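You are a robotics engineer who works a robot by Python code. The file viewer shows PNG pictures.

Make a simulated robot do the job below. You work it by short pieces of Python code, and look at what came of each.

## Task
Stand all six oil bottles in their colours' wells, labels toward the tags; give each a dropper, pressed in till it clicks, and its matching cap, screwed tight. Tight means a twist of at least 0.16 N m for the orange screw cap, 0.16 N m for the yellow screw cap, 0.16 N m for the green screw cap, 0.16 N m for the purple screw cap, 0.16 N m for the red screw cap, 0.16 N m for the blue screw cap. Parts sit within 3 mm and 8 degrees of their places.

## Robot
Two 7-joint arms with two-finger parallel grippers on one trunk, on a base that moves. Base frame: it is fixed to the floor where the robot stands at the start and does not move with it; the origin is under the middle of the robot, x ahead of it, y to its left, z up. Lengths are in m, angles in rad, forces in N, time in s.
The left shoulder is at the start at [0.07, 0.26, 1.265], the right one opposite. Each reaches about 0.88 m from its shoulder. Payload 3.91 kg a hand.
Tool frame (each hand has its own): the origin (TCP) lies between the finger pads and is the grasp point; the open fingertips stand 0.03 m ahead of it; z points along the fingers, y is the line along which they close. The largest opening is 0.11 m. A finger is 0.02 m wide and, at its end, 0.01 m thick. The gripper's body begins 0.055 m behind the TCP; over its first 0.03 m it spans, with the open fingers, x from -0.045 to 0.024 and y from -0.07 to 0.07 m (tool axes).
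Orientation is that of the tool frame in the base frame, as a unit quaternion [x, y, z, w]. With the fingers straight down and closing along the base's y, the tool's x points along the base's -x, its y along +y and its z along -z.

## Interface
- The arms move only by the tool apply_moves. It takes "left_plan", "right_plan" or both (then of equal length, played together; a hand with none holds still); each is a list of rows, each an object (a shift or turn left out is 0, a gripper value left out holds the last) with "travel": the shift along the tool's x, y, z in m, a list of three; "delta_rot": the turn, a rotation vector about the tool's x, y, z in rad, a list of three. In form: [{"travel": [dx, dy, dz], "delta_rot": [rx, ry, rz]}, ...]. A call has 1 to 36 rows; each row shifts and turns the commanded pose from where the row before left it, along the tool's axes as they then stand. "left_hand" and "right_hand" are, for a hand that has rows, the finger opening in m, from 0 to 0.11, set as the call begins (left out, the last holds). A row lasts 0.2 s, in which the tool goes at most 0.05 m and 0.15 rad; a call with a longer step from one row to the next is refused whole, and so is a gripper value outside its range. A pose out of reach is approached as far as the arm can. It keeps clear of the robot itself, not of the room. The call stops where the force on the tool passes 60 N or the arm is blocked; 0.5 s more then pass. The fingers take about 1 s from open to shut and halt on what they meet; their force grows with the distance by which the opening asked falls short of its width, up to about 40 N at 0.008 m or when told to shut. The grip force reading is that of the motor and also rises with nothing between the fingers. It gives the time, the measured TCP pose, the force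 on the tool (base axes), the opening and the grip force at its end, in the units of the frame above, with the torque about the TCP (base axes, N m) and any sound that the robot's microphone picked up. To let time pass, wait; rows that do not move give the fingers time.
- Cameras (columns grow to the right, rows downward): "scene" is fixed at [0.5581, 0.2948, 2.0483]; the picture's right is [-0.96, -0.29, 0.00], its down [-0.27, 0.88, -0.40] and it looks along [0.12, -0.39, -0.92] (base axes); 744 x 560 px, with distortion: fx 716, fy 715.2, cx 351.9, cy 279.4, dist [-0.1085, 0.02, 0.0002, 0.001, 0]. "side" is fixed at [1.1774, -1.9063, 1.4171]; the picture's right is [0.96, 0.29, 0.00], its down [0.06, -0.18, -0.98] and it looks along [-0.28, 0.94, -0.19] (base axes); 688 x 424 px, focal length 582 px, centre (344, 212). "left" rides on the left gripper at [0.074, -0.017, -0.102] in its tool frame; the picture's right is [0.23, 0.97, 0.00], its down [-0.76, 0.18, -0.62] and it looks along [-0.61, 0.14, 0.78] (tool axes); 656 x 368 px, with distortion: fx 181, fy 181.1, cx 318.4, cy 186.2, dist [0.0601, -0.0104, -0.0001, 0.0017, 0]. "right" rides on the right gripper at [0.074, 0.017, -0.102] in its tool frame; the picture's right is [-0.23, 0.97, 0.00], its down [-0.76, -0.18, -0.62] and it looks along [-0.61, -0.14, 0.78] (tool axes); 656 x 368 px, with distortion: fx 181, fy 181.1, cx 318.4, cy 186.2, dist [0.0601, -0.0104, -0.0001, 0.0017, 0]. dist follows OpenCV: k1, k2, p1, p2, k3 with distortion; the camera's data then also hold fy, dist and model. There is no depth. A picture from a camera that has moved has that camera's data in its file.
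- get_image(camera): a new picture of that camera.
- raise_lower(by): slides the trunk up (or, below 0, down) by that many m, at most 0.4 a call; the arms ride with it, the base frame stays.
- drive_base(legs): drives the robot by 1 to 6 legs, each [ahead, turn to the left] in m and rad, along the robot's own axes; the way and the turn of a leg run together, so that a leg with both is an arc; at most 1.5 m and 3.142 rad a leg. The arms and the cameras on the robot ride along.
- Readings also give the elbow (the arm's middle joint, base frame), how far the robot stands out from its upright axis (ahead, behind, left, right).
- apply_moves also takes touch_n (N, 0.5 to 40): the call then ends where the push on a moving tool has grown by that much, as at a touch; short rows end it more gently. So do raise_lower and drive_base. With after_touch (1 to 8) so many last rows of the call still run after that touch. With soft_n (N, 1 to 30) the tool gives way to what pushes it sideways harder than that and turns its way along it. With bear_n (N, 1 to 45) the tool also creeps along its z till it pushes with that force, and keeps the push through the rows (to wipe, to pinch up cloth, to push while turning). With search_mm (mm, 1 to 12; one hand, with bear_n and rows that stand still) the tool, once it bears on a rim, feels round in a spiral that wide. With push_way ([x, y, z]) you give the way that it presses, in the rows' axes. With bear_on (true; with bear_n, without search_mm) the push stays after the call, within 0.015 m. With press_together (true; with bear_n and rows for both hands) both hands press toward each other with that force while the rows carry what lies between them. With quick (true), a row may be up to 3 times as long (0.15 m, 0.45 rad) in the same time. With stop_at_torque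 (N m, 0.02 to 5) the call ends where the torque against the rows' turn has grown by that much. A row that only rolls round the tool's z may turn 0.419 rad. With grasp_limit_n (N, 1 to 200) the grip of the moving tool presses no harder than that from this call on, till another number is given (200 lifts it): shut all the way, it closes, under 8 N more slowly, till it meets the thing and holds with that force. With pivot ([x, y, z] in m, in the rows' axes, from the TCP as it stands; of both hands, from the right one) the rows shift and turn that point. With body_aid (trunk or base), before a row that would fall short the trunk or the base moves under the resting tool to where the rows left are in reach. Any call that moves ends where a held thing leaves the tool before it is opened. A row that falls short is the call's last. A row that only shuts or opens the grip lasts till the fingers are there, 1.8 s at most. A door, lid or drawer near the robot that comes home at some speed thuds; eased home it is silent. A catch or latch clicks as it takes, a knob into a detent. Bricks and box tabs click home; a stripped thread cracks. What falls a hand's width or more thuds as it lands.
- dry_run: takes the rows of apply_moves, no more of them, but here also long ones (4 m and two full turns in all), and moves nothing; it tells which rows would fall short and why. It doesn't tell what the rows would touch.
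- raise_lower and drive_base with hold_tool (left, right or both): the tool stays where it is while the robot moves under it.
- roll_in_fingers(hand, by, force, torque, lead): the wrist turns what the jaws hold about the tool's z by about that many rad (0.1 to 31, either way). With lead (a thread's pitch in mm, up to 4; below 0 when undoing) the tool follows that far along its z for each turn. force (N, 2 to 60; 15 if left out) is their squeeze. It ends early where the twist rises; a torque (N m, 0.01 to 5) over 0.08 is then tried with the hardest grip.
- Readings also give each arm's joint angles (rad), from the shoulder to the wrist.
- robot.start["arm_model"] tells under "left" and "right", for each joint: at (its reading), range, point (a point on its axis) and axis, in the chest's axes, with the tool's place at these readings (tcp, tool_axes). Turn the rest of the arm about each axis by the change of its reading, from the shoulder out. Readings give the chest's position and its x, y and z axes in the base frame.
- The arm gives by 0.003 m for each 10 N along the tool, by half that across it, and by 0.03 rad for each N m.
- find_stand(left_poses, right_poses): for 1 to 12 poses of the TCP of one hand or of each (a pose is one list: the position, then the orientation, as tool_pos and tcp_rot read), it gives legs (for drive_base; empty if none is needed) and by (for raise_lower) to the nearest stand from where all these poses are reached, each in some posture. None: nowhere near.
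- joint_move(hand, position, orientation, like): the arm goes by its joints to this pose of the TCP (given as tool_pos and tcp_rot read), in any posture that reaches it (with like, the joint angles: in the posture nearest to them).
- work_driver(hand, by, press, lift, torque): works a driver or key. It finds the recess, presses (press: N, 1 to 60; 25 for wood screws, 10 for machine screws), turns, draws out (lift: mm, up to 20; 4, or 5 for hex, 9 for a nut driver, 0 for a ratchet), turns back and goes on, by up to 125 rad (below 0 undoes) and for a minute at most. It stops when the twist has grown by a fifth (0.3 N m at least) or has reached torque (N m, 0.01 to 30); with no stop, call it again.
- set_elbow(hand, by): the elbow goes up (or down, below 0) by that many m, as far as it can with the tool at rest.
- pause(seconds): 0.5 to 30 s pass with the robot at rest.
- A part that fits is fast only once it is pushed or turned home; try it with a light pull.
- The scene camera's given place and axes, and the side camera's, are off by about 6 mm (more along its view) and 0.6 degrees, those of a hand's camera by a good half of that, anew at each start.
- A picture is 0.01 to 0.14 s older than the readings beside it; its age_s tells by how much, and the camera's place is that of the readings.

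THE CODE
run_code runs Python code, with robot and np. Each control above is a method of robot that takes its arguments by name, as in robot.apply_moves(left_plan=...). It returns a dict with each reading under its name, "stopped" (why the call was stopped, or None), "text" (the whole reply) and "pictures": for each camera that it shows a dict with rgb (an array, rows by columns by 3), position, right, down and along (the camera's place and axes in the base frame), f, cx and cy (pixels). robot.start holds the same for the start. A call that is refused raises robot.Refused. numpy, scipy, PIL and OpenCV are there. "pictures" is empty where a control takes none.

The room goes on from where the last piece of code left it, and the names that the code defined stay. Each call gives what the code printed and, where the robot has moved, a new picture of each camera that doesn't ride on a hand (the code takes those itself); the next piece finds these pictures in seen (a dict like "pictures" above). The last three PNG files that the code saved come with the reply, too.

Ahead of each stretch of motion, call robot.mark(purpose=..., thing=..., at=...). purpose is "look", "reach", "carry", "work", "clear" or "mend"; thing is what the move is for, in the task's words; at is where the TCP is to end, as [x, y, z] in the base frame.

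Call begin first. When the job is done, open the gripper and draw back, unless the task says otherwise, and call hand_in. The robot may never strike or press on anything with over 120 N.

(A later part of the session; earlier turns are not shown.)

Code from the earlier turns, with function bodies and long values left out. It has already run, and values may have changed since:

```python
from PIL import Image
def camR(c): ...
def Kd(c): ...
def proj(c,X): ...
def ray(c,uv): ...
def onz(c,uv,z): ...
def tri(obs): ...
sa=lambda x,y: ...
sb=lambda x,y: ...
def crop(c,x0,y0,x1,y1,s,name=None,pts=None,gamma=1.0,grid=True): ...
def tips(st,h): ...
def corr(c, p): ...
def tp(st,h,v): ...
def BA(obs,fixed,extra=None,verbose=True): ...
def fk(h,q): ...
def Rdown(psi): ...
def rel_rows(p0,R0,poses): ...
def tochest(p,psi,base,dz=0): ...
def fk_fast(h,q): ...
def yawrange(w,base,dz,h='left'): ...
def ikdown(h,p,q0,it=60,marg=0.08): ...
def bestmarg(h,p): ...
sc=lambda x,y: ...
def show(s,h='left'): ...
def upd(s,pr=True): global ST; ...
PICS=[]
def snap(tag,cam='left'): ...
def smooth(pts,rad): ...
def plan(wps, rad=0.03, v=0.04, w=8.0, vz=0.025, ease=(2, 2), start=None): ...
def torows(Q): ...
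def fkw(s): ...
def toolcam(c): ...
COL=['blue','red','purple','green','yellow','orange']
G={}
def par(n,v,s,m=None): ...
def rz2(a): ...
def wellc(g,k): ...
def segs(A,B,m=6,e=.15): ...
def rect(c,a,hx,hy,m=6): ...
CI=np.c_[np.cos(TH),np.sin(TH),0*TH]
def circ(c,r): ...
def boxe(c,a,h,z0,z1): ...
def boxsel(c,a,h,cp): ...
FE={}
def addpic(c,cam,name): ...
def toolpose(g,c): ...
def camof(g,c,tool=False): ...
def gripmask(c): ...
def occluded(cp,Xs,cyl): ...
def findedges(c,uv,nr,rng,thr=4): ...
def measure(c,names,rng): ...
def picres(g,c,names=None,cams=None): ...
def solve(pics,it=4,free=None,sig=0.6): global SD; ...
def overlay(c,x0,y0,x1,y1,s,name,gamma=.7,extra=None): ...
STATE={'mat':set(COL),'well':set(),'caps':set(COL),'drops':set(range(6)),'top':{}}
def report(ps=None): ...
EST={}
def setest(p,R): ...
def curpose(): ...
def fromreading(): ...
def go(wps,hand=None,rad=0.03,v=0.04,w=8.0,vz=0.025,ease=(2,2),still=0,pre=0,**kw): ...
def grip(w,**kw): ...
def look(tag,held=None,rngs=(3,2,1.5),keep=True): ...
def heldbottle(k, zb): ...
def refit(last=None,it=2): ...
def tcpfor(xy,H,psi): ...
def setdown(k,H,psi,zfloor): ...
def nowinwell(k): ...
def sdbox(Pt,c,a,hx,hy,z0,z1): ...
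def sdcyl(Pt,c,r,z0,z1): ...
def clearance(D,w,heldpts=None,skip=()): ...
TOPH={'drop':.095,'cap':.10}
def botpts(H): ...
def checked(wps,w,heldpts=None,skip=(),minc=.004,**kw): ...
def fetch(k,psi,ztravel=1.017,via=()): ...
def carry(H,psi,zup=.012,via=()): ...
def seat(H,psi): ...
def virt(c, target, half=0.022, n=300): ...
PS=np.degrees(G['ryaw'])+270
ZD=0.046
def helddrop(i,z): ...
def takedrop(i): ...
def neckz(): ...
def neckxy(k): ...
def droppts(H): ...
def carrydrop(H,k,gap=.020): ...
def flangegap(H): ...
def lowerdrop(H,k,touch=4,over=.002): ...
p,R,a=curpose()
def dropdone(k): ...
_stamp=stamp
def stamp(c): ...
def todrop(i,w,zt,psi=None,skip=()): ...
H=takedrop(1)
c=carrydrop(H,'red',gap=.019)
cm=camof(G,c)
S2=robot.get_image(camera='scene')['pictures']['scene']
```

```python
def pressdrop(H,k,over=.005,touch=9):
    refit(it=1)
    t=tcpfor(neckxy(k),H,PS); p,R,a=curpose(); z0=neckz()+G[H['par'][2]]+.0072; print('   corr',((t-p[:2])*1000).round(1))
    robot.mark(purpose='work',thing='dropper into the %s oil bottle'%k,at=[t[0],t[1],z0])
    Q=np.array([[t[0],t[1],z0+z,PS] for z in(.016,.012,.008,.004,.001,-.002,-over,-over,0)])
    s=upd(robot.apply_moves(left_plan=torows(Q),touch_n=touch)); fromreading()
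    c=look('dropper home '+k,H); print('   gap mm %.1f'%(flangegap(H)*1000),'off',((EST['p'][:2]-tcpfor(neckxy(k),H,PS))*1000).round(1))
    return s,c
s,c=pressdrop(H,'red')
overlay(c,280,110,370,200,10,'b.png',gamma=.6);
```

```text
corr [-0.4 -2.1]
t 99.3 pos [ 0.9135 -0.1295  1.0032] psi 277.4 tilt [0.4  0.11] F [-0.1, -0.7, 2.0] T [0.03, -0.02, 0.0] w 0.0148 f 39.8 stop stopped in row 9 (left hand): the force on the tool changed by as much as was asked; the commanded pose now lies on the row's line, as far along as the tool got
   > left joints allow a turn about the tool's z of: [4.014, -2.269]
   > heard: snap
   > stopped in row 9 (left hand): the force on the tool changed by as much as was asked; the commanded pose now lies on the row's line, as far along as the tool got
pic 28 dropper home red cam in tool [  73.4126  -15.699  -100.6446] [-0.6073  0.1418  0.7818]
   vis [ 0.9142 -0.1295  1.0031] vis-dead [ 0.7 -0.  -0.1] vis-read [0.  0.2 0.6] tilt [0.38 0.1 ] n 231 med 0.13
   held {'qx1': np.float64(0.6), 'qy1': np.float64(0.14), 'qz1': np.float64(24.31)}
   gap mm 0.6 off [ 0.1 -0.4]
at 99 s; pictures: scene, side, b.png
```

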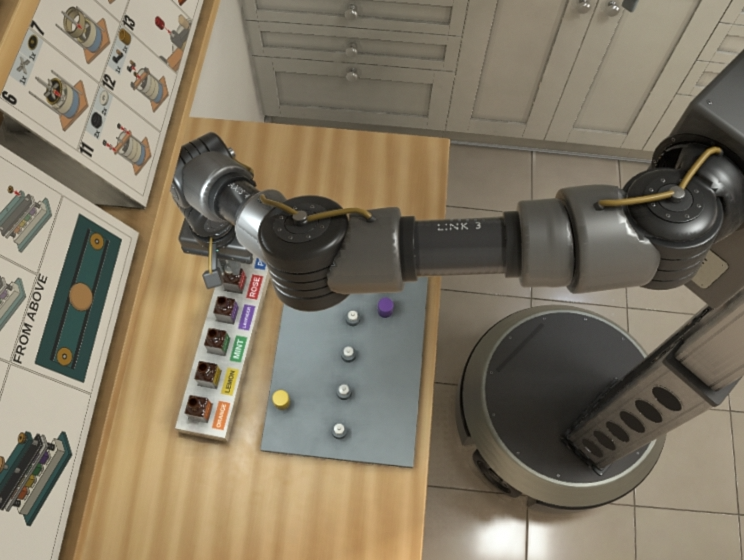

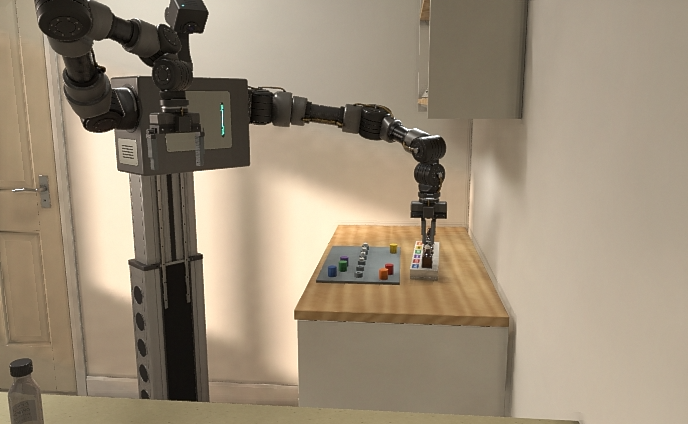

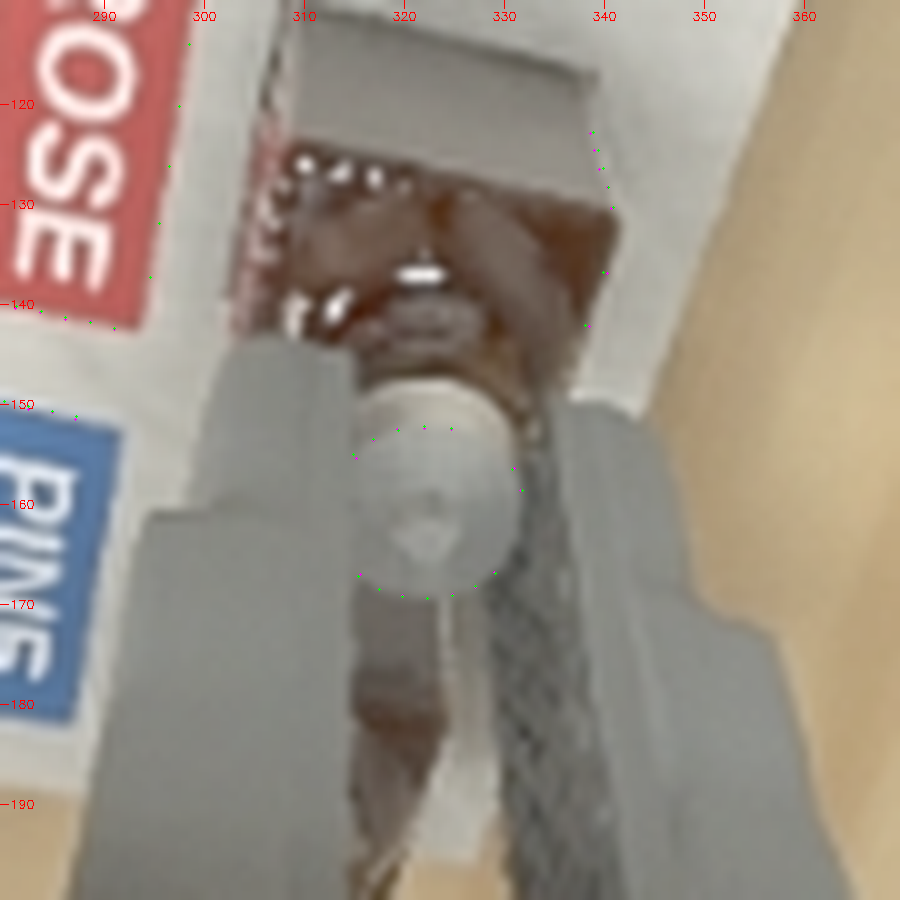

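```python
def onedrop(i,k):
    todrop(i,.028,1.024); H=takedrop(i)
    c1=carrydrop(H,k,gap=.019)
    s,c=pressdrop(H,k)
    ok='snap' in s['text'] and flangegap(H)<.0013
    im=np.hstack([overlay(c1,280,110,370,200,6,None,gamma=.6,extra=proj(camof(G,c1),circ(np.r_[neckxy(k),neckz()],G['nri'])[0])),overlay(c,280,110,370,200,6,None,gamma=.6)])
    Image.fromarray(im).save(f'drop_{k}.png')
    if ok: dropdone(k)
    return ok,H
dropdone('red')
ok,H=onedrop(2,'purple'); print(ok)
```

```text
clear [('wred', np.float64(4.4)), ('drop2', np.float64(6.8)), ('cappurple', np.float64(19.5)), ('wblue', np.float64(39.6))]
t 102.0 pos [ 0.6972 -0.1327  0.9479] psi 277.0 tilt [-0.4  -0.11] F [-0.6, 0.0, 0.7] T [0.01, 0.04, 0.0] w 0.0285 f 0.0 stop None
   > left joints allow a turn about the tool's z of: [4.363, -1.571]
   rows 10 err mm [-2.6  2.   0.5] elbow [0.6597, 0.07, 1.3249] q [1.182, 1.157, -1.784, 1.951, -1.084, -0.339, 1.342] chest z 1.3976
pic 29 over dropper 2 cam in tool [  74.4839  -18.3114 -102.645 ] [-0.607   0.1404  0.7821]
   vis [ 0.6968 -0.1333  0.9477] vis-dead [-3.   1.4  0.3] vis-read [ 0.3 -0.8 -0.5] tilt [-0.45 -0.08] n 180 med 0.18
   corr [ 3.  -1.4]
t 103.4 pos [ 0.7021 -0.1345  0.9338] psi 276.8 tilt [-0.01  0.16] F [-0.7, -0.4, 0.1] T [-0.01, 0.02, 0.01] w 0.0266 f 0.1 stop None
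   > left joints allow a turn about the tool's z of: [4.363, -1.571]
   rows 3 err mm [2.3 0.2 0.4] elbow [0.6625, 0.068, 1.3124] q [1.166, 1.143, -1.777, 1.923, -1.073, -0.347, 1.328] chest z 1.3916
t 104.2 pos [ 0.702  -0.1345  0.9336] psi 276.8 tilt [0. 0.] F [-1.3, 0.3, 0.4] T [0.02, 0.03, 0.04] w 0.0144 f 40.1 stop None
   > left joints allow a turn about the tool's z of: [4.363, -1.571]
pic 30 grip dropper 2 cam in tool [  72.3903  -17.5411 -102.3   ] [-0.6063  0.1414  0.7826]
   vis [ 0.7008 -0.1354  0.9337] vis-dead [ 1.  -0.6  0.4] vis-read [-1.  -0.1  0. ] tilt [-0.08  0.05] n 152 med 0.26
   held {'qx2': np.float64(0.74), 'qy2': np.float64(0.13), 'qz2': np.float64(24.48)}
   clear [('wpurple', np.float64(3.7)), ('cappurple', np.float64(21.5)), ('wred', np.float64(36.8)), ('drop1', np.float64(42.5))]
t 106.6 pos [ 0.9073 -0.0715  1.0214] psi 276.8 tilt [0. 0.] F [0.5, 0.3, -0.9] T [0.01, -0.02, 0.0] w 0.0144 f 39.4 stop None
   > left joints allow a turn about the tool's z of: [4.014, -2.443]
   rows 10 err mm [ 1.1  0.7 -0.3] elbow [0.7006, 0.015, 1.3538] q [1.426, 1.009, -1.738, 1.073, -1.279, 0.07, 0.702] chest z 1.3914
pic 31 dropper over purple cam in tool [  73.733   -16.9779 -101.7   ] [-0.605   0.1429  0.7832]
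   vis [ 0.9068 -0.0722  1.0223] vis-dead [0.6 0.  0.6] vis-read [-0.5 -0.6  1.1] tilt [-0.06  0.06] n 237 med 0.19
   held {'qx2': np.float64(0.33), 'qy2': np.float64(-0.01), 'qz2': np.float64(24.47)}
   corr [-0.7  0.3]
t 108.8 pos [ 0.9065 -0.0708  1.0039] psi 276.8 tilt [ 0.02 -0.32] F [-0.4, -0.2, 2.5] T [0.07, 0.05, -0.01] w 0.0144 f 39.9 stop stopped in row 8 (left hand): the force on the tool changed by as much as was asked; the commanded pose now lies on the row's line, as far along as the tool got
   > left joints allow a turn about the tool's z of: [4.014, -2.443]
   > heard: snap
   > stopped in row 8 (left hand): the force on the tool changed by as much as was asked; the commanded pose now lies on the row's line, as far along as the tool got
pic 32 dropper home purple cam in tool [  72.6612  -17.8774 -101.3058] [-0.6067  0.143   0.782 ]
   vis [ 0.9069 -0.072   1.0034] vis-dead [ 0.4 -1.2 -0.5] vis-read [ 0.8 -0.5 -0.1] tilt [ 0.04 -0.3 ] n 227 med 0.16
   held {'qx2': np.float64(0.39), 'qy2': np.float64(0.03), 'qz2': np.float64(24.48)}
   gap mm 0.5 off [ 0.8 -0.1]
True
at 109 s; pictures: scene, side, drop_purple.png
```

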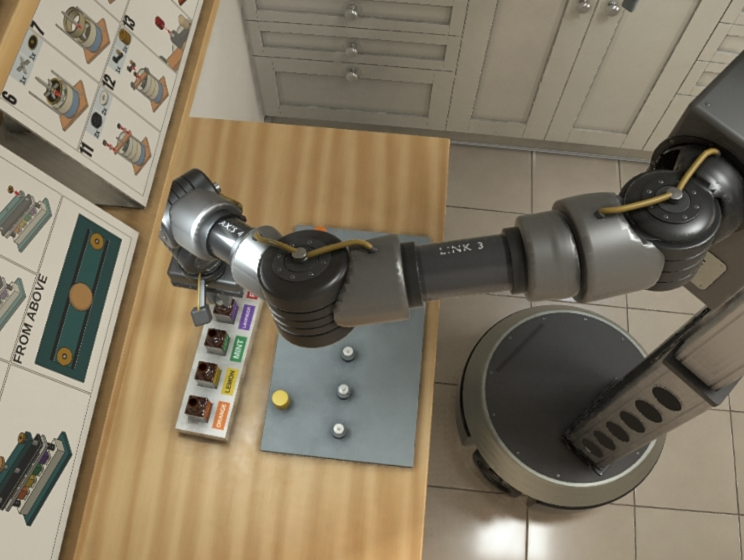

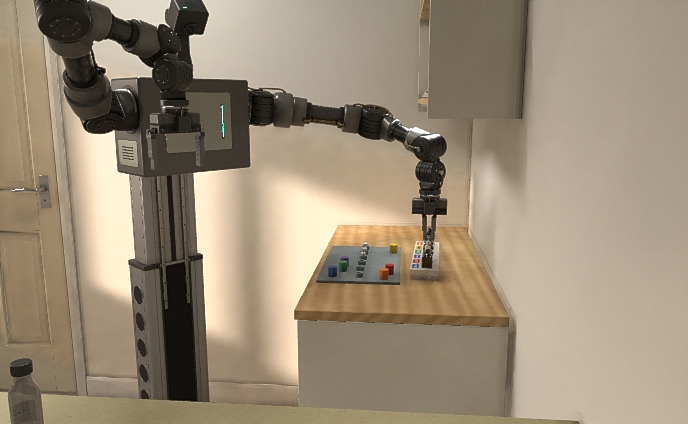

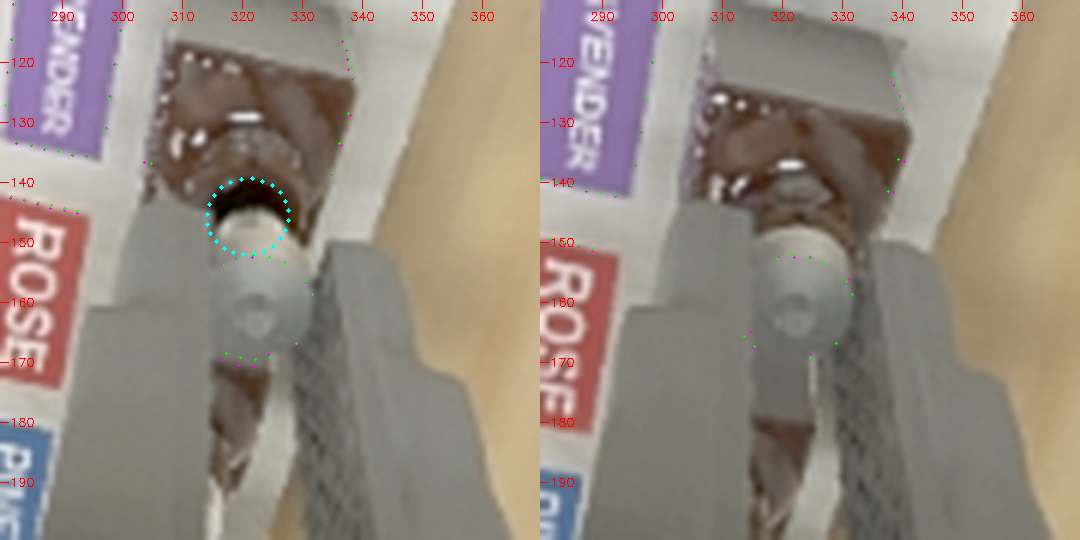

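```python
ok,H=onedrop(3,'green'); print(ok)
if ok:
    ok,H=onedrop(4,'yellow'); print(ok)
```

```text
clear [('wpurple', np.float64(3.8)), ('drop3', np.float64(6.8)), ('wred', np.float64(39.4)), ('wgreen', np.float64(40.9))]
t 111.5 pos [ 0.6881 -0.0711  0.9459] psi 276.8 tilt [ 0.1  -0.24] F [0.6, -0.5, 0.0] T [0.0, -0.01, -0.01] w 0.0285 f 0.1 stop None
   > left joints allow a turn about the tool's z of: [4.189, -1.745]
   rows 10 err mm [ 0.8 -1.2 -1.6] elbow [0.6232, 0.1194, 1.3312] q [1.145, 1.325, -1.782, 1.979, -1.016, -0.33, 1.189] chest z 1.3921
pic 33 over dropper 3 cam in tool [  73.4499  -17.344  -102.4383] [-0.6061  0.1452  0.782 ]
   vis [ 0.6875 -0.071   0.9458] vis-dead [ 0.2 -1.1 -1.6] vis-read [-0.6  0.3 -0.3] tilt [ 0.2  -0.18] n 175 med 0.27
   corr [-0.2  1.1]
t 112.6 pos [ 0.6881 -0.0691  0.9333] psi 276.9 tilt [-0.01  0.16] F [0.0, 0.2, -0.1] T [0.02, 0.02, 0.01] w 0.0264 f 0.1 stop None
   > left joints allow a turn about the tool's z of: [4.189, -1.745]
   rows 3 err mm [ 0.8  0.8 -0.2] elbow [0.6241, 0.1167, 1.3275] q [1.117, 1.307, -1.789, 1.948, -0.986, -0.339, 1.171] chest z 1.3921
t 113.2 pos [ 0.6883 -0.069   0.9332] psi 276.9 tilt [-0.1   0.24] F [1.5, 0.1, 0.7] T [0.0, -0.01, -0.01] w 0.0145 f 41.0 stop None
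   > left joints allow a turn about the tool's z of: [4.189, -1.745]
pic 34 grip dropper 3 cam in tool [  73.0564  -17.5269 -101.965 ] [-0.6078  0.143   0.7811]
   vis [ 0.6879 -0.0695  0.933 ] vis-dead [ 0.6  0.4 -0.5] vis-read [-0.2 -0.  -0.2] tilt [-0.04  0.21] n 137 med 0.30
   held {'qx3': np.float64(-0.18), 'qy3': np.float64(0.2), 'qz3': np.float64(23.61)}
   clear [('wgreen', np.float64(3.7)), ('wpurple', np.float64(38.4)), ('drop4', np.float64(42.7)), ('wyellow', np.float64(42.8))]
t 115.7 pos [ 0.8994 -0.011   1.0217] psi 276.8 tilt [0.16 0.01] F [-0.4, 0.5, 0.1] T [0.0, 0.0, -0.03] w 0.0145 f 40.1 stop None
   > left joints allow a turn about the tool's z of: [3.84, -2.443]
   rows 10 err mm [0.4 2.7 0.7] elbow [0.6793, 0.0486, 1.3568] q [1.388, 1.105, -1.698, 1.049, -1.274, 0.072, 0.578] chest z 1.3943
pic 35 dropper over green cam in tool [  72.846   -16.9966 -101.5606] [-0.6062  0.1431  0.7823]
   vis [ 0.8996 -0.0123  1.022 ] vis-dead [0.5 1.3 1. ] vis-read [ 0.1 -0.8  0.5] tilt [0.11 0.03] n 214 med 0.15
   held {'qx3': np.float64(-0.57), 'qy3': np.float64(0.17), 'qz3': np.float64(23.64)}
   corr [-0.6 -1. ]
t 117.8 pos [ 0.8988 -0.0128  1.0016] psi 276.9 tilt [0.24 0.1 ] F [0.0, 0.3, 2.5] T [-0.02, 0.09, -0.02] w 0.0145 f 39.9 stop stopped in row 8 (left hand): the force on the tool changed by as much as was asked; the commanded pose now lies on the row's line, as far along as the tool got
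   > left joints allow a turn about the tool's z of: [3.84, -2.618]
   > heard: snap
   > stopped in row 8 (left hand): the force on the tool changed by as much as was asked; the commanded pose now lies on the row's line, as far along as the tool got
pic 36 dropper home green cam in tool [  73.1001  -18.332  -102.3957] [-0.6056  0.1447  0.7825]
   vis [ 0.899  -0.0134  1.0027] vis-dead [ 0.2 -0.6  1.1] vis-read [ 0.7 -0.1  1. ] tilt [0.27 0.19] n 206 med 0.18
   held {'qx3': np.float64(-0.64), 'qy3': np.float64(0.09), 'qz3': np.float64(23.64)}
   gap mm 0.6 off [ 0.  -0.2]
True
   clear [('wgreen', np.float64(4.4)), ('drop4', np.float64(6.8)), ('wyellow', np.float64(40.1)), ('wpurple', np.float64(40.8))]
t 120.8 pos [ 0.6757 -0.0055  0.9467] psi 276.9 tilt [-0.25  0.07] F [-0.3, -0.1, -0.2] T [0.0, -0.01, 0.02] w 0.0285 f 0.0 stop None
   > left joints allow a turn about the tool's z of: [4.014, -1.92]
   rows 10 err mm [ 1.  -0.3 -0.9] elbow [0.5842, 0.1585, 1.3523] q [1.018, 1.47, -1.717, 1.95, -0.929, -0.288, 1.007] chest z 1.3946
pic 37 over dropper 4 cam in tool [  72.8613  -17.6242 -102.5064] [-0.6072  0.1438  0.7815]
   vis [ 0.6757 -0.0063  0.9465] vis-dead [ 0.9 -1.1 -1.1] vis-read [ 0.2 -0.2 -0.4] tilt [-0.2   0.09] n 169 med 0.25
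   corr [-0.9  1.1]
t 121.6 pos [ 0.6733 -0.0055  0.9346] psi 276.9 tilt [ 0.25 -0.07] F [1.0, 0.7, 0.1] T [-0.02, 0.01, -0.01] w 0.0258 f 0.1 stop None
   > left joints allow a turn about the tool's z of: [4.014, -1.92]
   rows 3 err mm [-1.4 -0.3  1. ] elbow [0.5852, 0.1545, 1.3492] q [0.984, 1.456, -1.733, 1.929, -0.871, -0.305, 0.986] chest z 1.3946
t 122.4 pos [ 0.6737 -0.0054  0.9344] psi 276.9 tilt [ 0.25 -0.07] F [0.9, -0.4, -0.2] T [0.02, -0.04, 0.01] w 0.0144 f 40.1 stop None
   > left joints allow a turn about the tool's z of: [4.014, -1.92]
pic 38 grip dropper 4 cam in tool [  73.4898  -16.4582 -101.5919] [-0.6051  0.1428  0.7833]
   vis [ 0.6744 -0.0054  0.9332] vis-dead [-0.4 -0.2 -0.4] vis-read [ 0.4  0.1 -0.9] tilt [0.25 0.05] n 145 med 0.27
   held {'qx4': np.float64(-0.09), 'qy4': np.float64(0.09), 'qz4': np.float64(23.71)}
   clear [('wyellow', np.float64(3.7)), ('wgreen', np.float64(39.2)), ('capyellow', np.float64(40.0)), ('worange', np.float64(42.5))]
t 124.8 pos [0.8928 0.0439 1.0195] psi 276.8 tilt [-0.08 -0.09] F [0.3, 0.4, 0.1] T [0.01, 0.0, -0.03] w 0.0144 f 39.7 stop None
   > left joints allow a turn about the tool's z of: [3.665, -2.618]
   rows 10 err mm [ 0.2 -0.2 -1.7] elbow [0.6679, 0.0703, 1.3524] q [1.332, 1.162, -1.642, 0.942, -1.281, 0.096, 0.415] chest z 1.3951
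pic 39 dropper over yellow cam in tool [  74.6732  -17.7073 -102.2729] [-0.607   0.1424  0.7818]
   vis [0.8935 0.0445 1.0203] vis-dead [ 0.9  0.4 -0.9] vis-read [1.1 0.3 0.7] tilt [-0.16 -0.13] n 186 med 0.17
   held {'qx4': np.float64(0.03), 'qy4': np.float64(0.01), 'qz4': np.float64(23.74)}
   corr [-0.9 -0.4]
t 127.0 pos [0.892  0.0452 1.003 ] psi 276.8 tilt [ 0.01 -0.16] F [-0.6, 0.4, 0.1] T [-0.01, 0.04, -0.02] w 0.0144 f 39.9 stop stopped in row 8 (left hand): the force on the tool changed by as much as was asked; the commanded pose now lies on the row's line, as far along as the tool got
   > left joints allow a turn about the tool's z of: [3.665, -2.793]
   > heard: snap
   > stopped in row 8 (left hand): the force on the tool changed by as much as was asked; the commanded pose now lies on the row's line, as far along as the tool got
pic 40 dropper home yellow cam in tool [  72.7875  -17.3758 -101.403 ] [-0.6067  0.1427  0.782 ]
   vis [0.893  0.0446 1.0027] vis-dead [ 1.  -0.6 -0.3] vis-read [ 1.2 -0.   0. ] tilt [-0.04 -0.16] n 177 med 0.15
   held {'qx4': np.float64(-0.06), 'qy4': np.float64(-0.07), 'qz4': np.float64(23.73)}
   gap mm 0.4 off [0.4 0.5]
True
at 127 s; pictures: scene, side, drop_green.png, drop_yellow.png
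```

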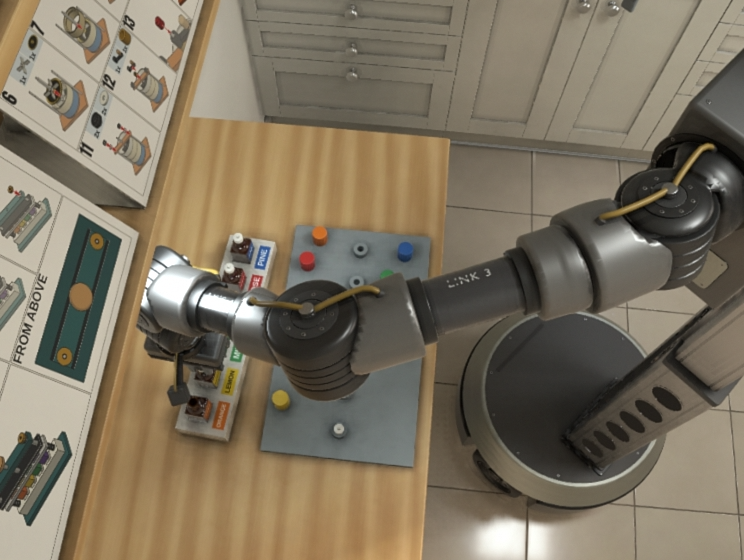

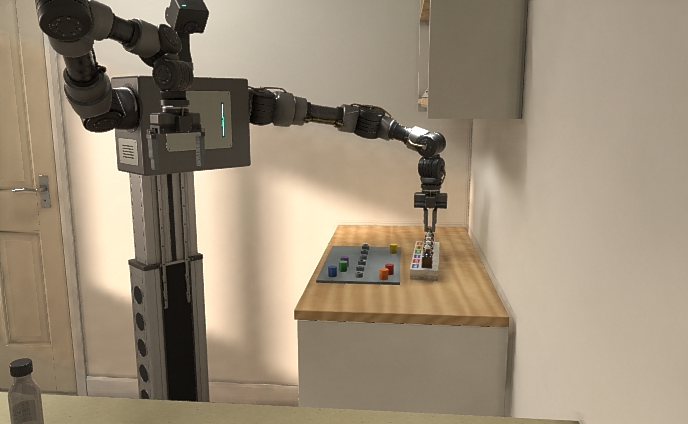

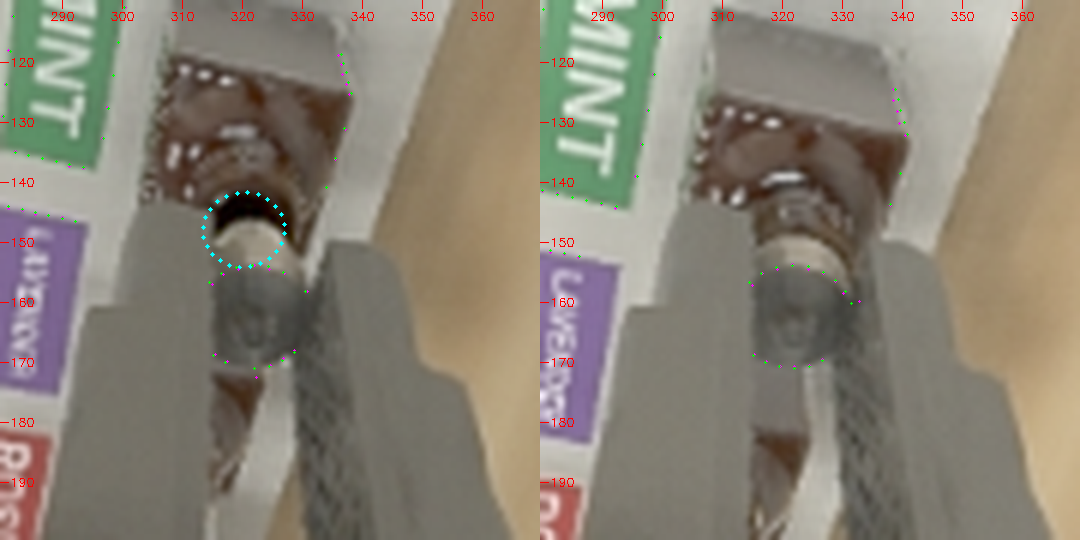

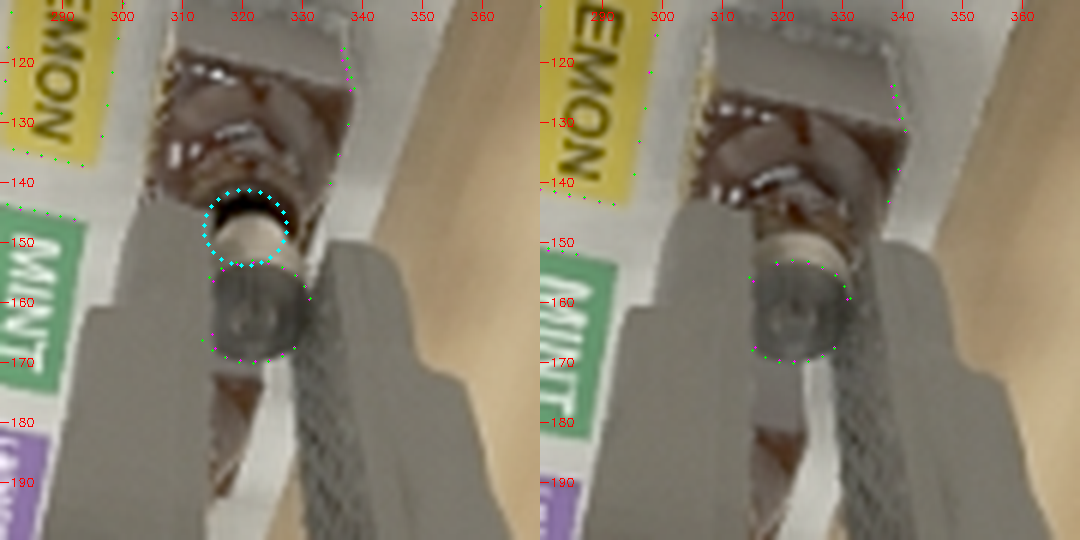

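```python
ok,H=onedrop(5,'orange'); print(ok)
overlay(PICS[-3],0,0,656,240,2,'a.png');overlay(PICS[-1],0,0,656,240,2,'b.png');
for c in (PICS[-3],PICS[-1]): print({n_:(len(r_),round(float(np.median(np.abs(r_))),2)) for n_,r_ in picres(G,c).items()})
```

```text
clear [('wyellow', np.float64(4.0)), ('drop5', np.float64(6.8)), ('worange', np.float64(39.3)), ('wgreen', np.float64(40.9))]
t 129.8 pos [0.6635 0.0601 0.9469] psi 277.0 tilt [-0.08 -0.09] F [0.2, 0.2, 0.0] T [-0.01, 0.03, -0.01] w 0.0284 f 0.0 stop None
   > left joints allow a turn about the tool's z of: [3.84, -2.094]
   rows 11 err mm [ 1.3  0.5 -0.9] elbow [0.5512, 0.1801, 1.3801] q [0.932, 1.595, -1.735, 1.888, -0.789, -0.211, 0.826] chest z 1.3951
pic 41 over dropper 5 cam in tool [  72.6278  -17.6499 -100.97  ] [-0.6082  0.1415  0.7811]
   vis [0.6634 0.0591 0.9463] vis-dead [ 1.2 -0.5 -1.4] vis-read [ 0.2 -0.2 -0.1] tilt [-0.08 -0.1 ] n 145 med 0.21
   corr [-1.2  0.5]
t 130.9 pos [0.6615 0.0617 0.9345] psi 277.0 tilt [-0.15 -0.17] F [-0.4, 0.4, -0.1] T [-0.02, -0.01, 0.01] w 0.0261 f 0.1 stop None
   > left joints allow a turn about the tool's z of: [3.665, -2.094]
   rows 3 err mm [-0.7  2.1  0.7] elbow [0.55, 0.1791, 1.3729] q [0.908, 1.574, -1.752, 1.862, -0.747, -0.213, 0.813] chest z 1.3951
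t 131.5 pos [0.6613 0.0615 0.9344] psi 276.8 tilt [ 0.33 -0.14] F [0.6, -0.4, 0.0] T [-0.02, -0.03, -0.01] w 0.0145 f 39.8 stop None
   > left joints allow a turn about the tool's z of: [3.665, -2.094]
pic 42 grip dropper 5 cam in tool [  71.9371  -16.7031 -100.9207] [-0.6042  0.1408  0.7844]
   vis [0.6617 0.0604 0.9336] vis-dead [-0.5  0.8 -0.2] vis-read [ 0.3 -0.2 -0.2] tilt [0.27 0.02] n 117 med 0.16
   held {'qx5': np.float64(-0.73), 'qy5': np.float64(0.18), 'qz5': np.float64(23.96)}
   clear [('worange', np.float64(3.7)), ('wyellow', np.float64(40.3)), ('drop4', np.float64(43.9)), ('capyellow', np.float64(44.1))]
t 133.9 pos [0.8855 0.101  1.0226] psi 276.8 tilt [-0.25  0.07] F [0.6, 0.5, 0.0] T [0.02, 0.02, 0.02] w 0.0145 f 39.4 stop None
   > left joints allow a turn about the tool's z of: [3.491, -2.967]
   rows 10 err mm [-0.2 -1.1  1. ] elbow [0.6576, 0.0818, 1.3477] q [1.286, 1.204, -1.593, 0.812, -1.293, 0.122, 0.244] chest z 1.3955
pic 43 dropper over orange cam in tool [  73.931   -16.7941 -102.0083] [-0.6063  0.1431  0.7823]
   vis [0.8856 0.1014 1.0222] vis-dead [-0.1 -0.7  0.6] vis-read [ 0.   0.4 -0.4] tilt [-0.19  0.14] n 79 med 0.22
   held {'qx5': np.float64(-0.71), 'qy5': np.float64(0.03), 'qz5': np.float64(23.96)}
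   corr [0.1 0.8]
t 136.1 pos [0.8864 0.1023 1.0035] psi 277.0 tilt [0.08 0.09] F [-0.7, -0.2, 2.5] T [0.0, 0.0, 0.01] w 0.0145 f 39.4 stop stopped in row 8 (left hand): the force on the tool changed by as much as was asked; the commanded pose now lies on the row's line, as far along as the tool got
   > left joints allow a turn about the tool's z of: [3.665, -2.967]
   > heard: snap
   > stopped in row 8 (left hand): the force on the tool changed by as much as was asked; the commanded pose now lies on the row's line, as far along as the tool got
pic 44 dropper home orange cam in tool [  74.4941  -18.0582 -101.4285] [-0.6088  0.143   0.7803]
   vis [0.8862 0.1022 1.0031] vis-dead [-0.2 -0.1 -0.4] vis-read [ 0.4 -0.2 -0.2] tilt [0.16 0.02] n 87 med 0.18
   held {'qx5': np.float64(-0.61), 'qy5': np.float64(0.07), 'qz5': np.float64(23.98)}
   gap mm 0.5 off [0.5 0.1]
True
{'wbotgreen': (6, 0.21), 'tagyellow': (16, 0.1), 'wbotyellow': (14, 0.25), 'capyellow': (24, 0.21), 'tagorange': (24, 0.07), 'wbotorange': (11, 0.39), 'wdropyellow': (22, 0.11), 'Tdrop5': (13, 0.24)}
{'cappurple': (7, 0.33), 'tagyellow': (11, 0.15), 'capyellow': (22, 0.29), 'tagorange': (24, 0.08), 'wbotorange': (7, 0.23), 'Tdrop5': (16, 0.22)}
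at 136 s; pictures: scene, side, drop_orange.png, a.png, b.png
```

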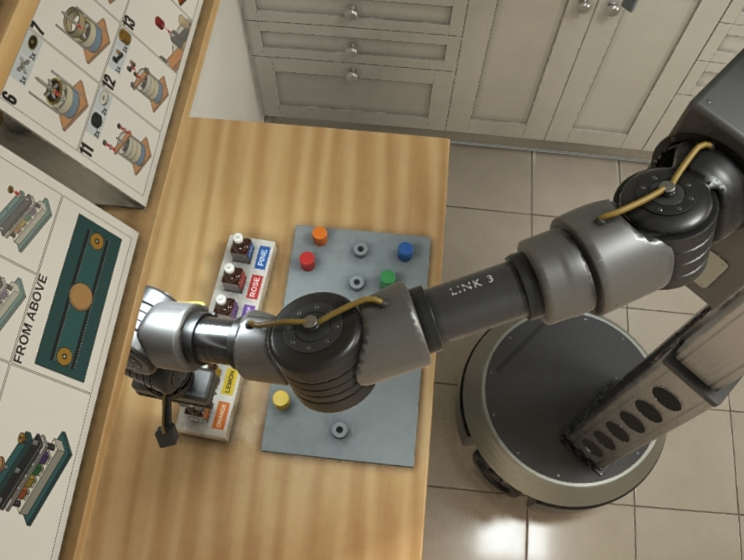

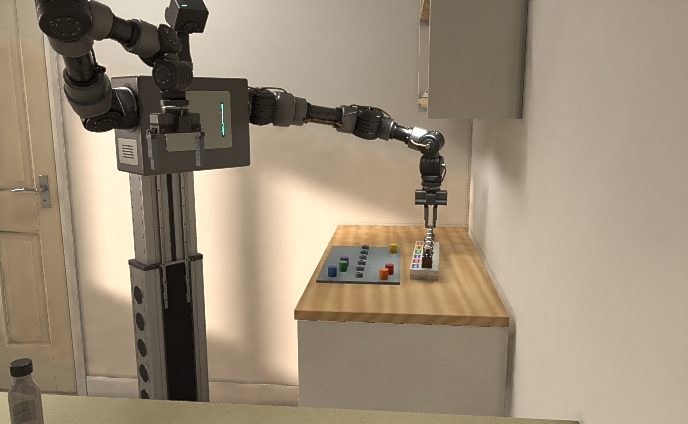

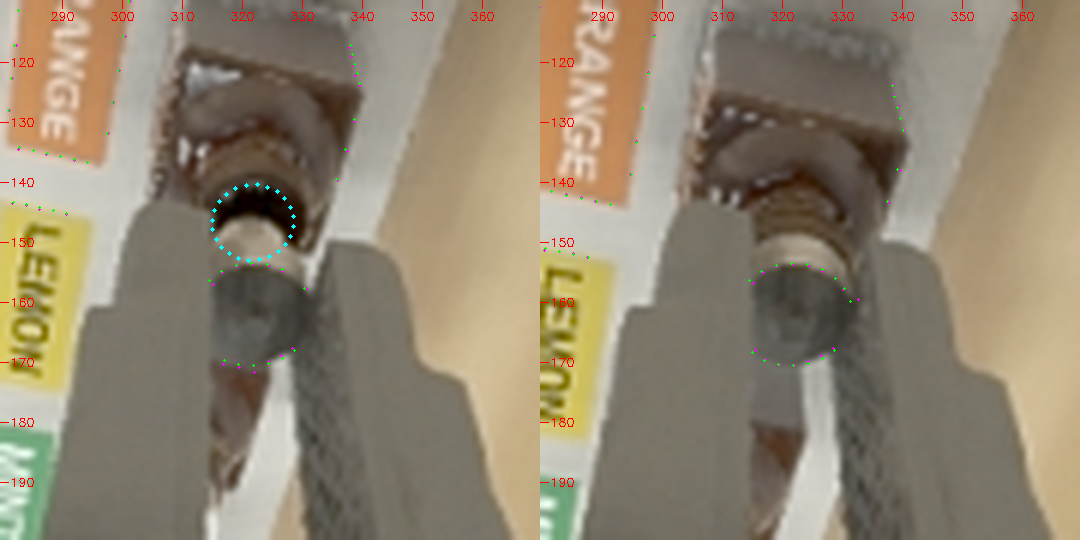

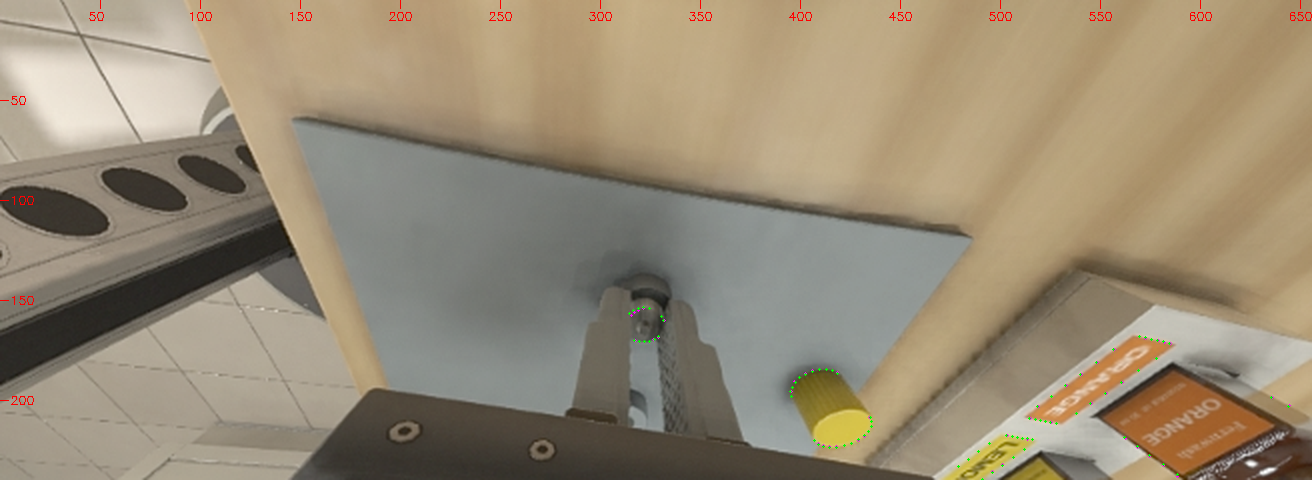

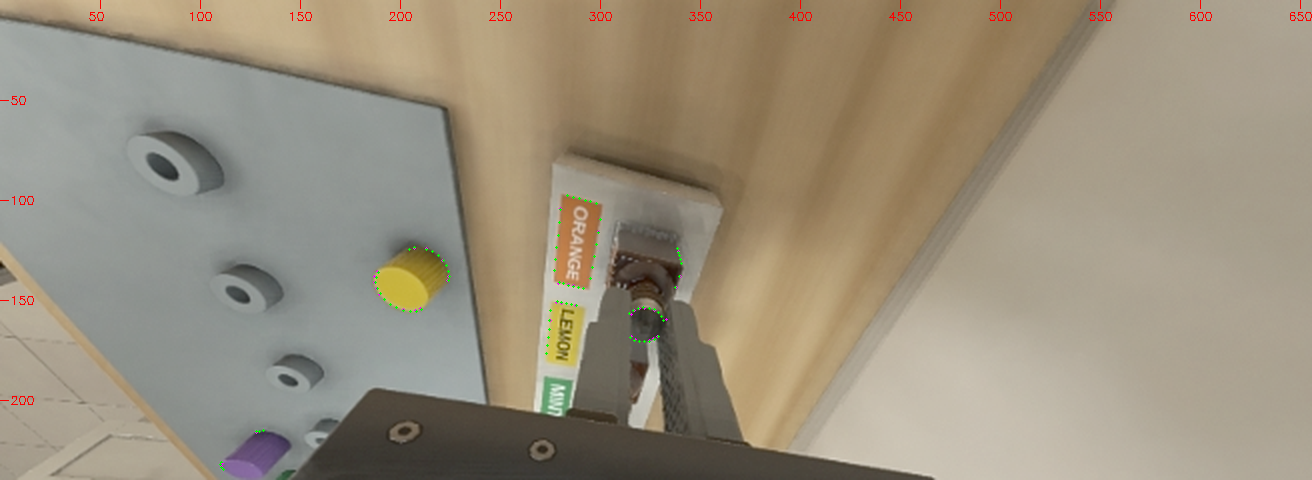

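```python
par('hh',.0145,.002);par('hr',.0055,.002)
for i in range(6):
    par(f'ox{i}',G[f'dx{i}'],.0006);par(f'oy{i}',G[f'dy{i}'],.0006)
    FE[f'hole{i}']=(lambda g,i=i:circ([g[f'ox{i}'],g[f'oy{i}'],g['mz']+g['hh']],g['hr']),[f'ox{i}',f'oy{i}','mz','hh','hr'],None)
_stamp2=stamp
def stamp(c):
    _stamp2(c); c['feat']+=[f'hole{i}' for i in range(6) if i not in STATE['drops']]
for c in PICS[22:]:
    if c['tag'].startswith('dropper'):
        done=[i for i in range(6) if f'drop{i}' not in c['feat']]; measure(c,[f'hole{i}' for i in done],2)
refit(it=2); report('rx ry ryaw rz mz nh hh hr cr ch'.split()+['dt'+k for k in COL])
print([(k,((neckxy(k)-wellc(G,k)[:2])*1000).round(1)) for k in COL])
ZC=.0375
def heldcap(k,z):
    ps=['kx'+k,'ky'+k,'kz'+k]; par(ps[0],0,.002);par(ps[1],0,.0007);par(ps[2],z,.0004)   # kz: the cap's lower rim along the tool's z
    FE['Tcap'+k]=(lambda g:[np.vstack(z) for z in zip(circ([g[ps[0]],g[ps[1]],g[ps[2]]-g['ch']],g['cr']),circ([g[ps[0]],g[ps[1]],g[ps[2]]],g['cr']))],ps+['cr','ch'],
                  lambda g,cp:np.r_[CI[:,0]<-.6,CI[:,0]>.6])
    hull=lambda g:np.vstack([circ([g[ps[0]],g[ps[1]],g[ps[2]]-z],.013)[0] for z in(0,.03)])
    return dict(feat=['Tcap'+k],par=ps,hull=hull,k=k)
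def tocap(k,psi,w=.04,zt=1.024):
    p,R,a=curpose(); b=np.array([G['cx'+k],G['cy'+k]]); L=np.linalg.norm(b-p[:2]); f=.06/L; m=p[:2]+(b-p[:2])*f
    robot.mark(purpose='reach',thing=k+' screw cap',at=[b[0],b[1],G['mz']+ZC])
    s=checked([[p[0],p[1],zt,a],[m[0],m[1],zt,a+(psi-a)*f*.8],[b[0],b[1],G['mz']+ZC+.05,psi-(psi-a)*.06],[b[0],b[1],G['mz']+ZC+.026,psi]],w,rad=[.010,.03,.02],hand=w,pre=1,ease=(1,1),minc=.003,w=8.3) if False else None
    wps=[[p[0],p[1],zt,a],[m[0],m[1],zt,a+(psi-a)*f*.8],[b[0],b[1],G['mz']+ZC+.05,psi-(psi-a)*.06],[b[0],b[1],G['mz']+ZC+.026,psi]]
    return wps
```

```text
scene [-0.69  0.57  0.41] [-0.4173 -1.3706 -3.5313] sd [2.2379 2.1347 1.0301]
side [-0.1  -0.03 -0.2 ] [-2.8008  1.808  -0.2223] sd [4.1588 4.1446 3.7451]
left [ 0.09 -0.35 -0.06] [-4.0077  0.451  -0.6512] sd [0.1283 0.2639 0.3434]
{'rx': (np.float64(0.903), 0.15), 'ry': (np.float64(-0.042), 0.14), 'ryaw': (np.float64(0.1197), 0.7), 'rz': (np.float64(0.9132), 0.42), 'mz': (np.float64(0.8879), 0.41), 'nh': (np.float64(0.0826), 0.2), 'hh': (np.float64(0.0139), 0.25), 'hr': (np.float64(0.0056), 0.05), 'cr': (np.float64(0.013), 0.04), 'ch': (np.float64(0.0294), 0.11), 'dtblue': (np.float64(0.0077), 0.25), 'dtred': (np.float64(0.0077), 0.25), 'dtpurple': (np.float64(0.0077), 0.26), 'dtgreen': (np.float64(0.0077), 0.27), 'dtyellow': (np.float64(0.0075), 0.26), 'dtorange': (np.float64(0.007), 1.5)}
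[('blue', array([ 0.1, -0.2])), ('red', array([ 0.8, -0.2])), ('purple', array([-0.4, -0.7])), ('green', array([-0.5, -0.7])), ('yellow', array([-0.1, -0.4])), ('orange', array([ 0.2, -0.4]))]
at 136 s; pictures: none, as the robot has not moved
```

```python
def checked(wps,width,heldpts=None,skip=(),minc=.004,**kw):
    Q,D=plan(wps,**{k:v for k,v in kw.items() if k in('rad','v','w','vz','ease')})
    assert clearance(D,width,heldpts,skip)>minc
    t=robot.dry_run(left_plan=torows(Q))['text']; assert t.startswith('every row'),t
    return go(wps,**kw)
def tocap(k,psi,w=.04,zt=1.024):
    p,R,a=curpose(); b=np.array([G['cx'+k],G['cy'+k]]); L=np.linalg.norm(b-p[:2]); f=.06/L; m=p[:2]+(b-p[:2])*f
    robot.mark(purpose='reach',thing=k+' screw cap',at=[b[0],b[1],G['mz']+ZC])
    wps=[[p[0],p[1],zt,a],[m[0],m[1],zt,a+(psi-a)*f*.8],[b[0],b[1],G['mz']+ZC+.05,psi-(psi-a)*.06],[b[0],b[1],G['mz']+ZC+.026,psi]]
    s=checked(wps,w,rad=[.010,.03,.02],hand=w,pre=1,ease=(1,1),minc=.003,w=8.3)
    assert not s['stopped']
    return look(f'over {k} cap')
def takecap(k,force):
    p,R,a=curpose(); b=np.array([G['cx'+k],G['cy'+k]]); print('   corr',((b-p[:2])*1000).round(1))
    s=checked([[b[0],b[1],p[2]-.006,a],[b[0],b[1],G['mz']+ZC,a]],.04,rad=.002,vz=.012,ease=(0,1),minc=.003)
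    s=grip(0.0,grasp_limit_n=force); assert .022<s['left_gripper_width']<.029
    STATE['caps'].discard(k)
    c=look(f'grip {k} cap'); H=heldcap(k,EST['p'][2]-G['mz']); c['feat']+=H['feat']
    for rng in(2.5,1.5): measure(c,H['feat'],rng); solve([c],2,free=set(H['par']),sig=.5)
    print('   held',{n_:round(G[n_]*1000,2) for n_ in H['par']})
    return H
def cappts(H): return np.vstack([circ([0,0,G[H['par'][2]]-z],r)[0][::2] for z,r in((0,.013),(0,.008),(0,.003),(.015,.013),(.03,.013))])
def carrycap(H,psi):
    k=H['k']; p,R,a=curpose(); t=tcpfor(neckxy(k),H,psi); zh=neckz()+.0125+.0045+G[H['par'][2]]
    robot.mark(purpose='carry',thing=k+' screw cap',at=[t[0],t[1],zh-.028])
    L=np.linalg.norm(t-p[:2]); m=t-(t-p[:2])*.055/L
    s=checked([[p[0],p[1],p[2]+.045,a+(psi-a)*.05],[m[0],m[1],zh+.003,psi-(psi-a)*.055/L*.8],[t[0],t[1],zh,psi]],.026,cappts(H),rad=[.022,.025],ease=(2,1),minc=.003,w=8.3)
    assert not s['stopped']
    return look(k+' cap over bottle',H)
TOPH['drop']=.095
c=tocap('yellow',345)
H=takecap('yellow',12)
overlay(PICS[-1],270,100,380,210,8,'a.png',gamma=.7)
c=carrycap(H,415)
overlay(c,100,0,600,240,3,'b.png');overlay(c,270,100,380,210,8,'c.png',gamma=.7);
```

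```text
clear [('capyellow', np.float64(7.7)), ('worange', np.float64(9.5)), ('wyellow', np.float64(34.8)), ('rack', np.float64(51.0))]
t 139.3 pos [0.7662 0.0416 0.9498] psi 345.2 tilt [-0.21  0.14] F [-0.9, -0.1, -0.1] T [0.05, 0.01, -0.02] w 0.0405 f 0.0 stop None
   > left joints allow a turn about the tool's z of: [4.887, -1.047]
   rows 12 err mm [-2.  -0.1 -1.6] elbow [0.596, 0.1436, 1.3411] q [0.887, 1.405, -1.442, 1.548, -1.026, -0.094, 1.922] chest z 1.3963
pic 45 over yellow cap cam in tool [  71.9547  -16.0848 -101.1207] [-0.6069  0.1439  0.7817]
   vis [0.7674 0.0419 0.9489] vis-dead [-0.8  0.2 -2.5] vis-read [ 0.1  0.1 -0.4] tilt [-0.2   0.24] n 115 med 0.20
   corr [ 0.8 -0.2]
   clear [('capyellow', np.float64(6.8)), ('worange', np.float64(46.8)), ('rack', np.float64(48.0)), ('wyellow', np.float64(63.4))]
t 140.3 pos [0.7697 0.043  0.9281] psi 345.2 tilt [-0.16 -0.33] F [0.6, 0.1, -0.4] T [0.03, 0.01, 0.03] w 0.0405 f 0.0 stop None
   > left joints allow a turn about the tool's z of: [4.887, -1.047]
   rows 3 err mm [1.5 1.3 2.7] elbow [0.6035, 0.1388, 1.3304] q [0.846, 1.37, -1.454, 1.489, -0.965, -0.082, 1.894] chest z 1.3963
t 141.9 pos [0.7699 0.0431 0.9284] psi 345.2 tilt [-0.16 -0.33] F [0.0, -0.2, 0.9] T [-0.01, -0.02, 0.01] w 0.0258 f 10.6 stop None
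   > left joints allow a turn about the tool's z of: [4.887, -1.047]
pic 46 grip yellow cap cam in tool [  73.7839  -18.5586 -100.1976] [-0.6086  0.1423  0.7806]
   vis [0.7694 0.0422 0.9271] vis-dead [1.2 0.4 1.7] vis-read [-0.4 -0.1 -0.4] tilt [-0.1 -0.3] n 53 med 0.22
   held {'kxyellow': np.float64(2.01), 'kyyellow': np.float64(0.06), 'kzyellow': np.float64(39.25)}
   clear [('wyellow', np.float64(4.6)), ('worange', np.float64(29.0)), ('wgreen', np.float64(31.1)), ('rack', np.float64(49.6))]
t 144.6 pos [0.8921 0.0446 1.0278] psi 55.2 tilt [-0.05  0.1 ] F [0.0, 0.7, 0.6] T [-0.03, 0.01, 0.01] w 0.0257 f 10.9 stop None
   > left joints allow a turn about the tool's z of: [6.109, -0.175]
   rows 11 err mm [-1.6 -1.  -0. ] elbow [0.664, 0.0723, 1.3384] q [1.168, 1.164, -1.288, 0.909, -1.403, -0.07, 2.747] chest z 1.3973
pic 47 yellow cap over bottle cam in tool [  74.5423  -17.381  -101.3001] [-0.6079  0.1385  0.7818]
   vis [0.8921 0.045  1.0275] vis-dead [-1.5 -0.6 -0.3] vis-read [-0.1  0.8  0.1] tilt [-0.01  0.07] n 162 med 0.12
   held {'kxyellow': np.float64(2.24), 'kyyellow': np.float64(-0.04), 'kzyellow': np.float64(39.21)}
at 145 s; pictures: scene, side, a.png, b.png, c.png
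```

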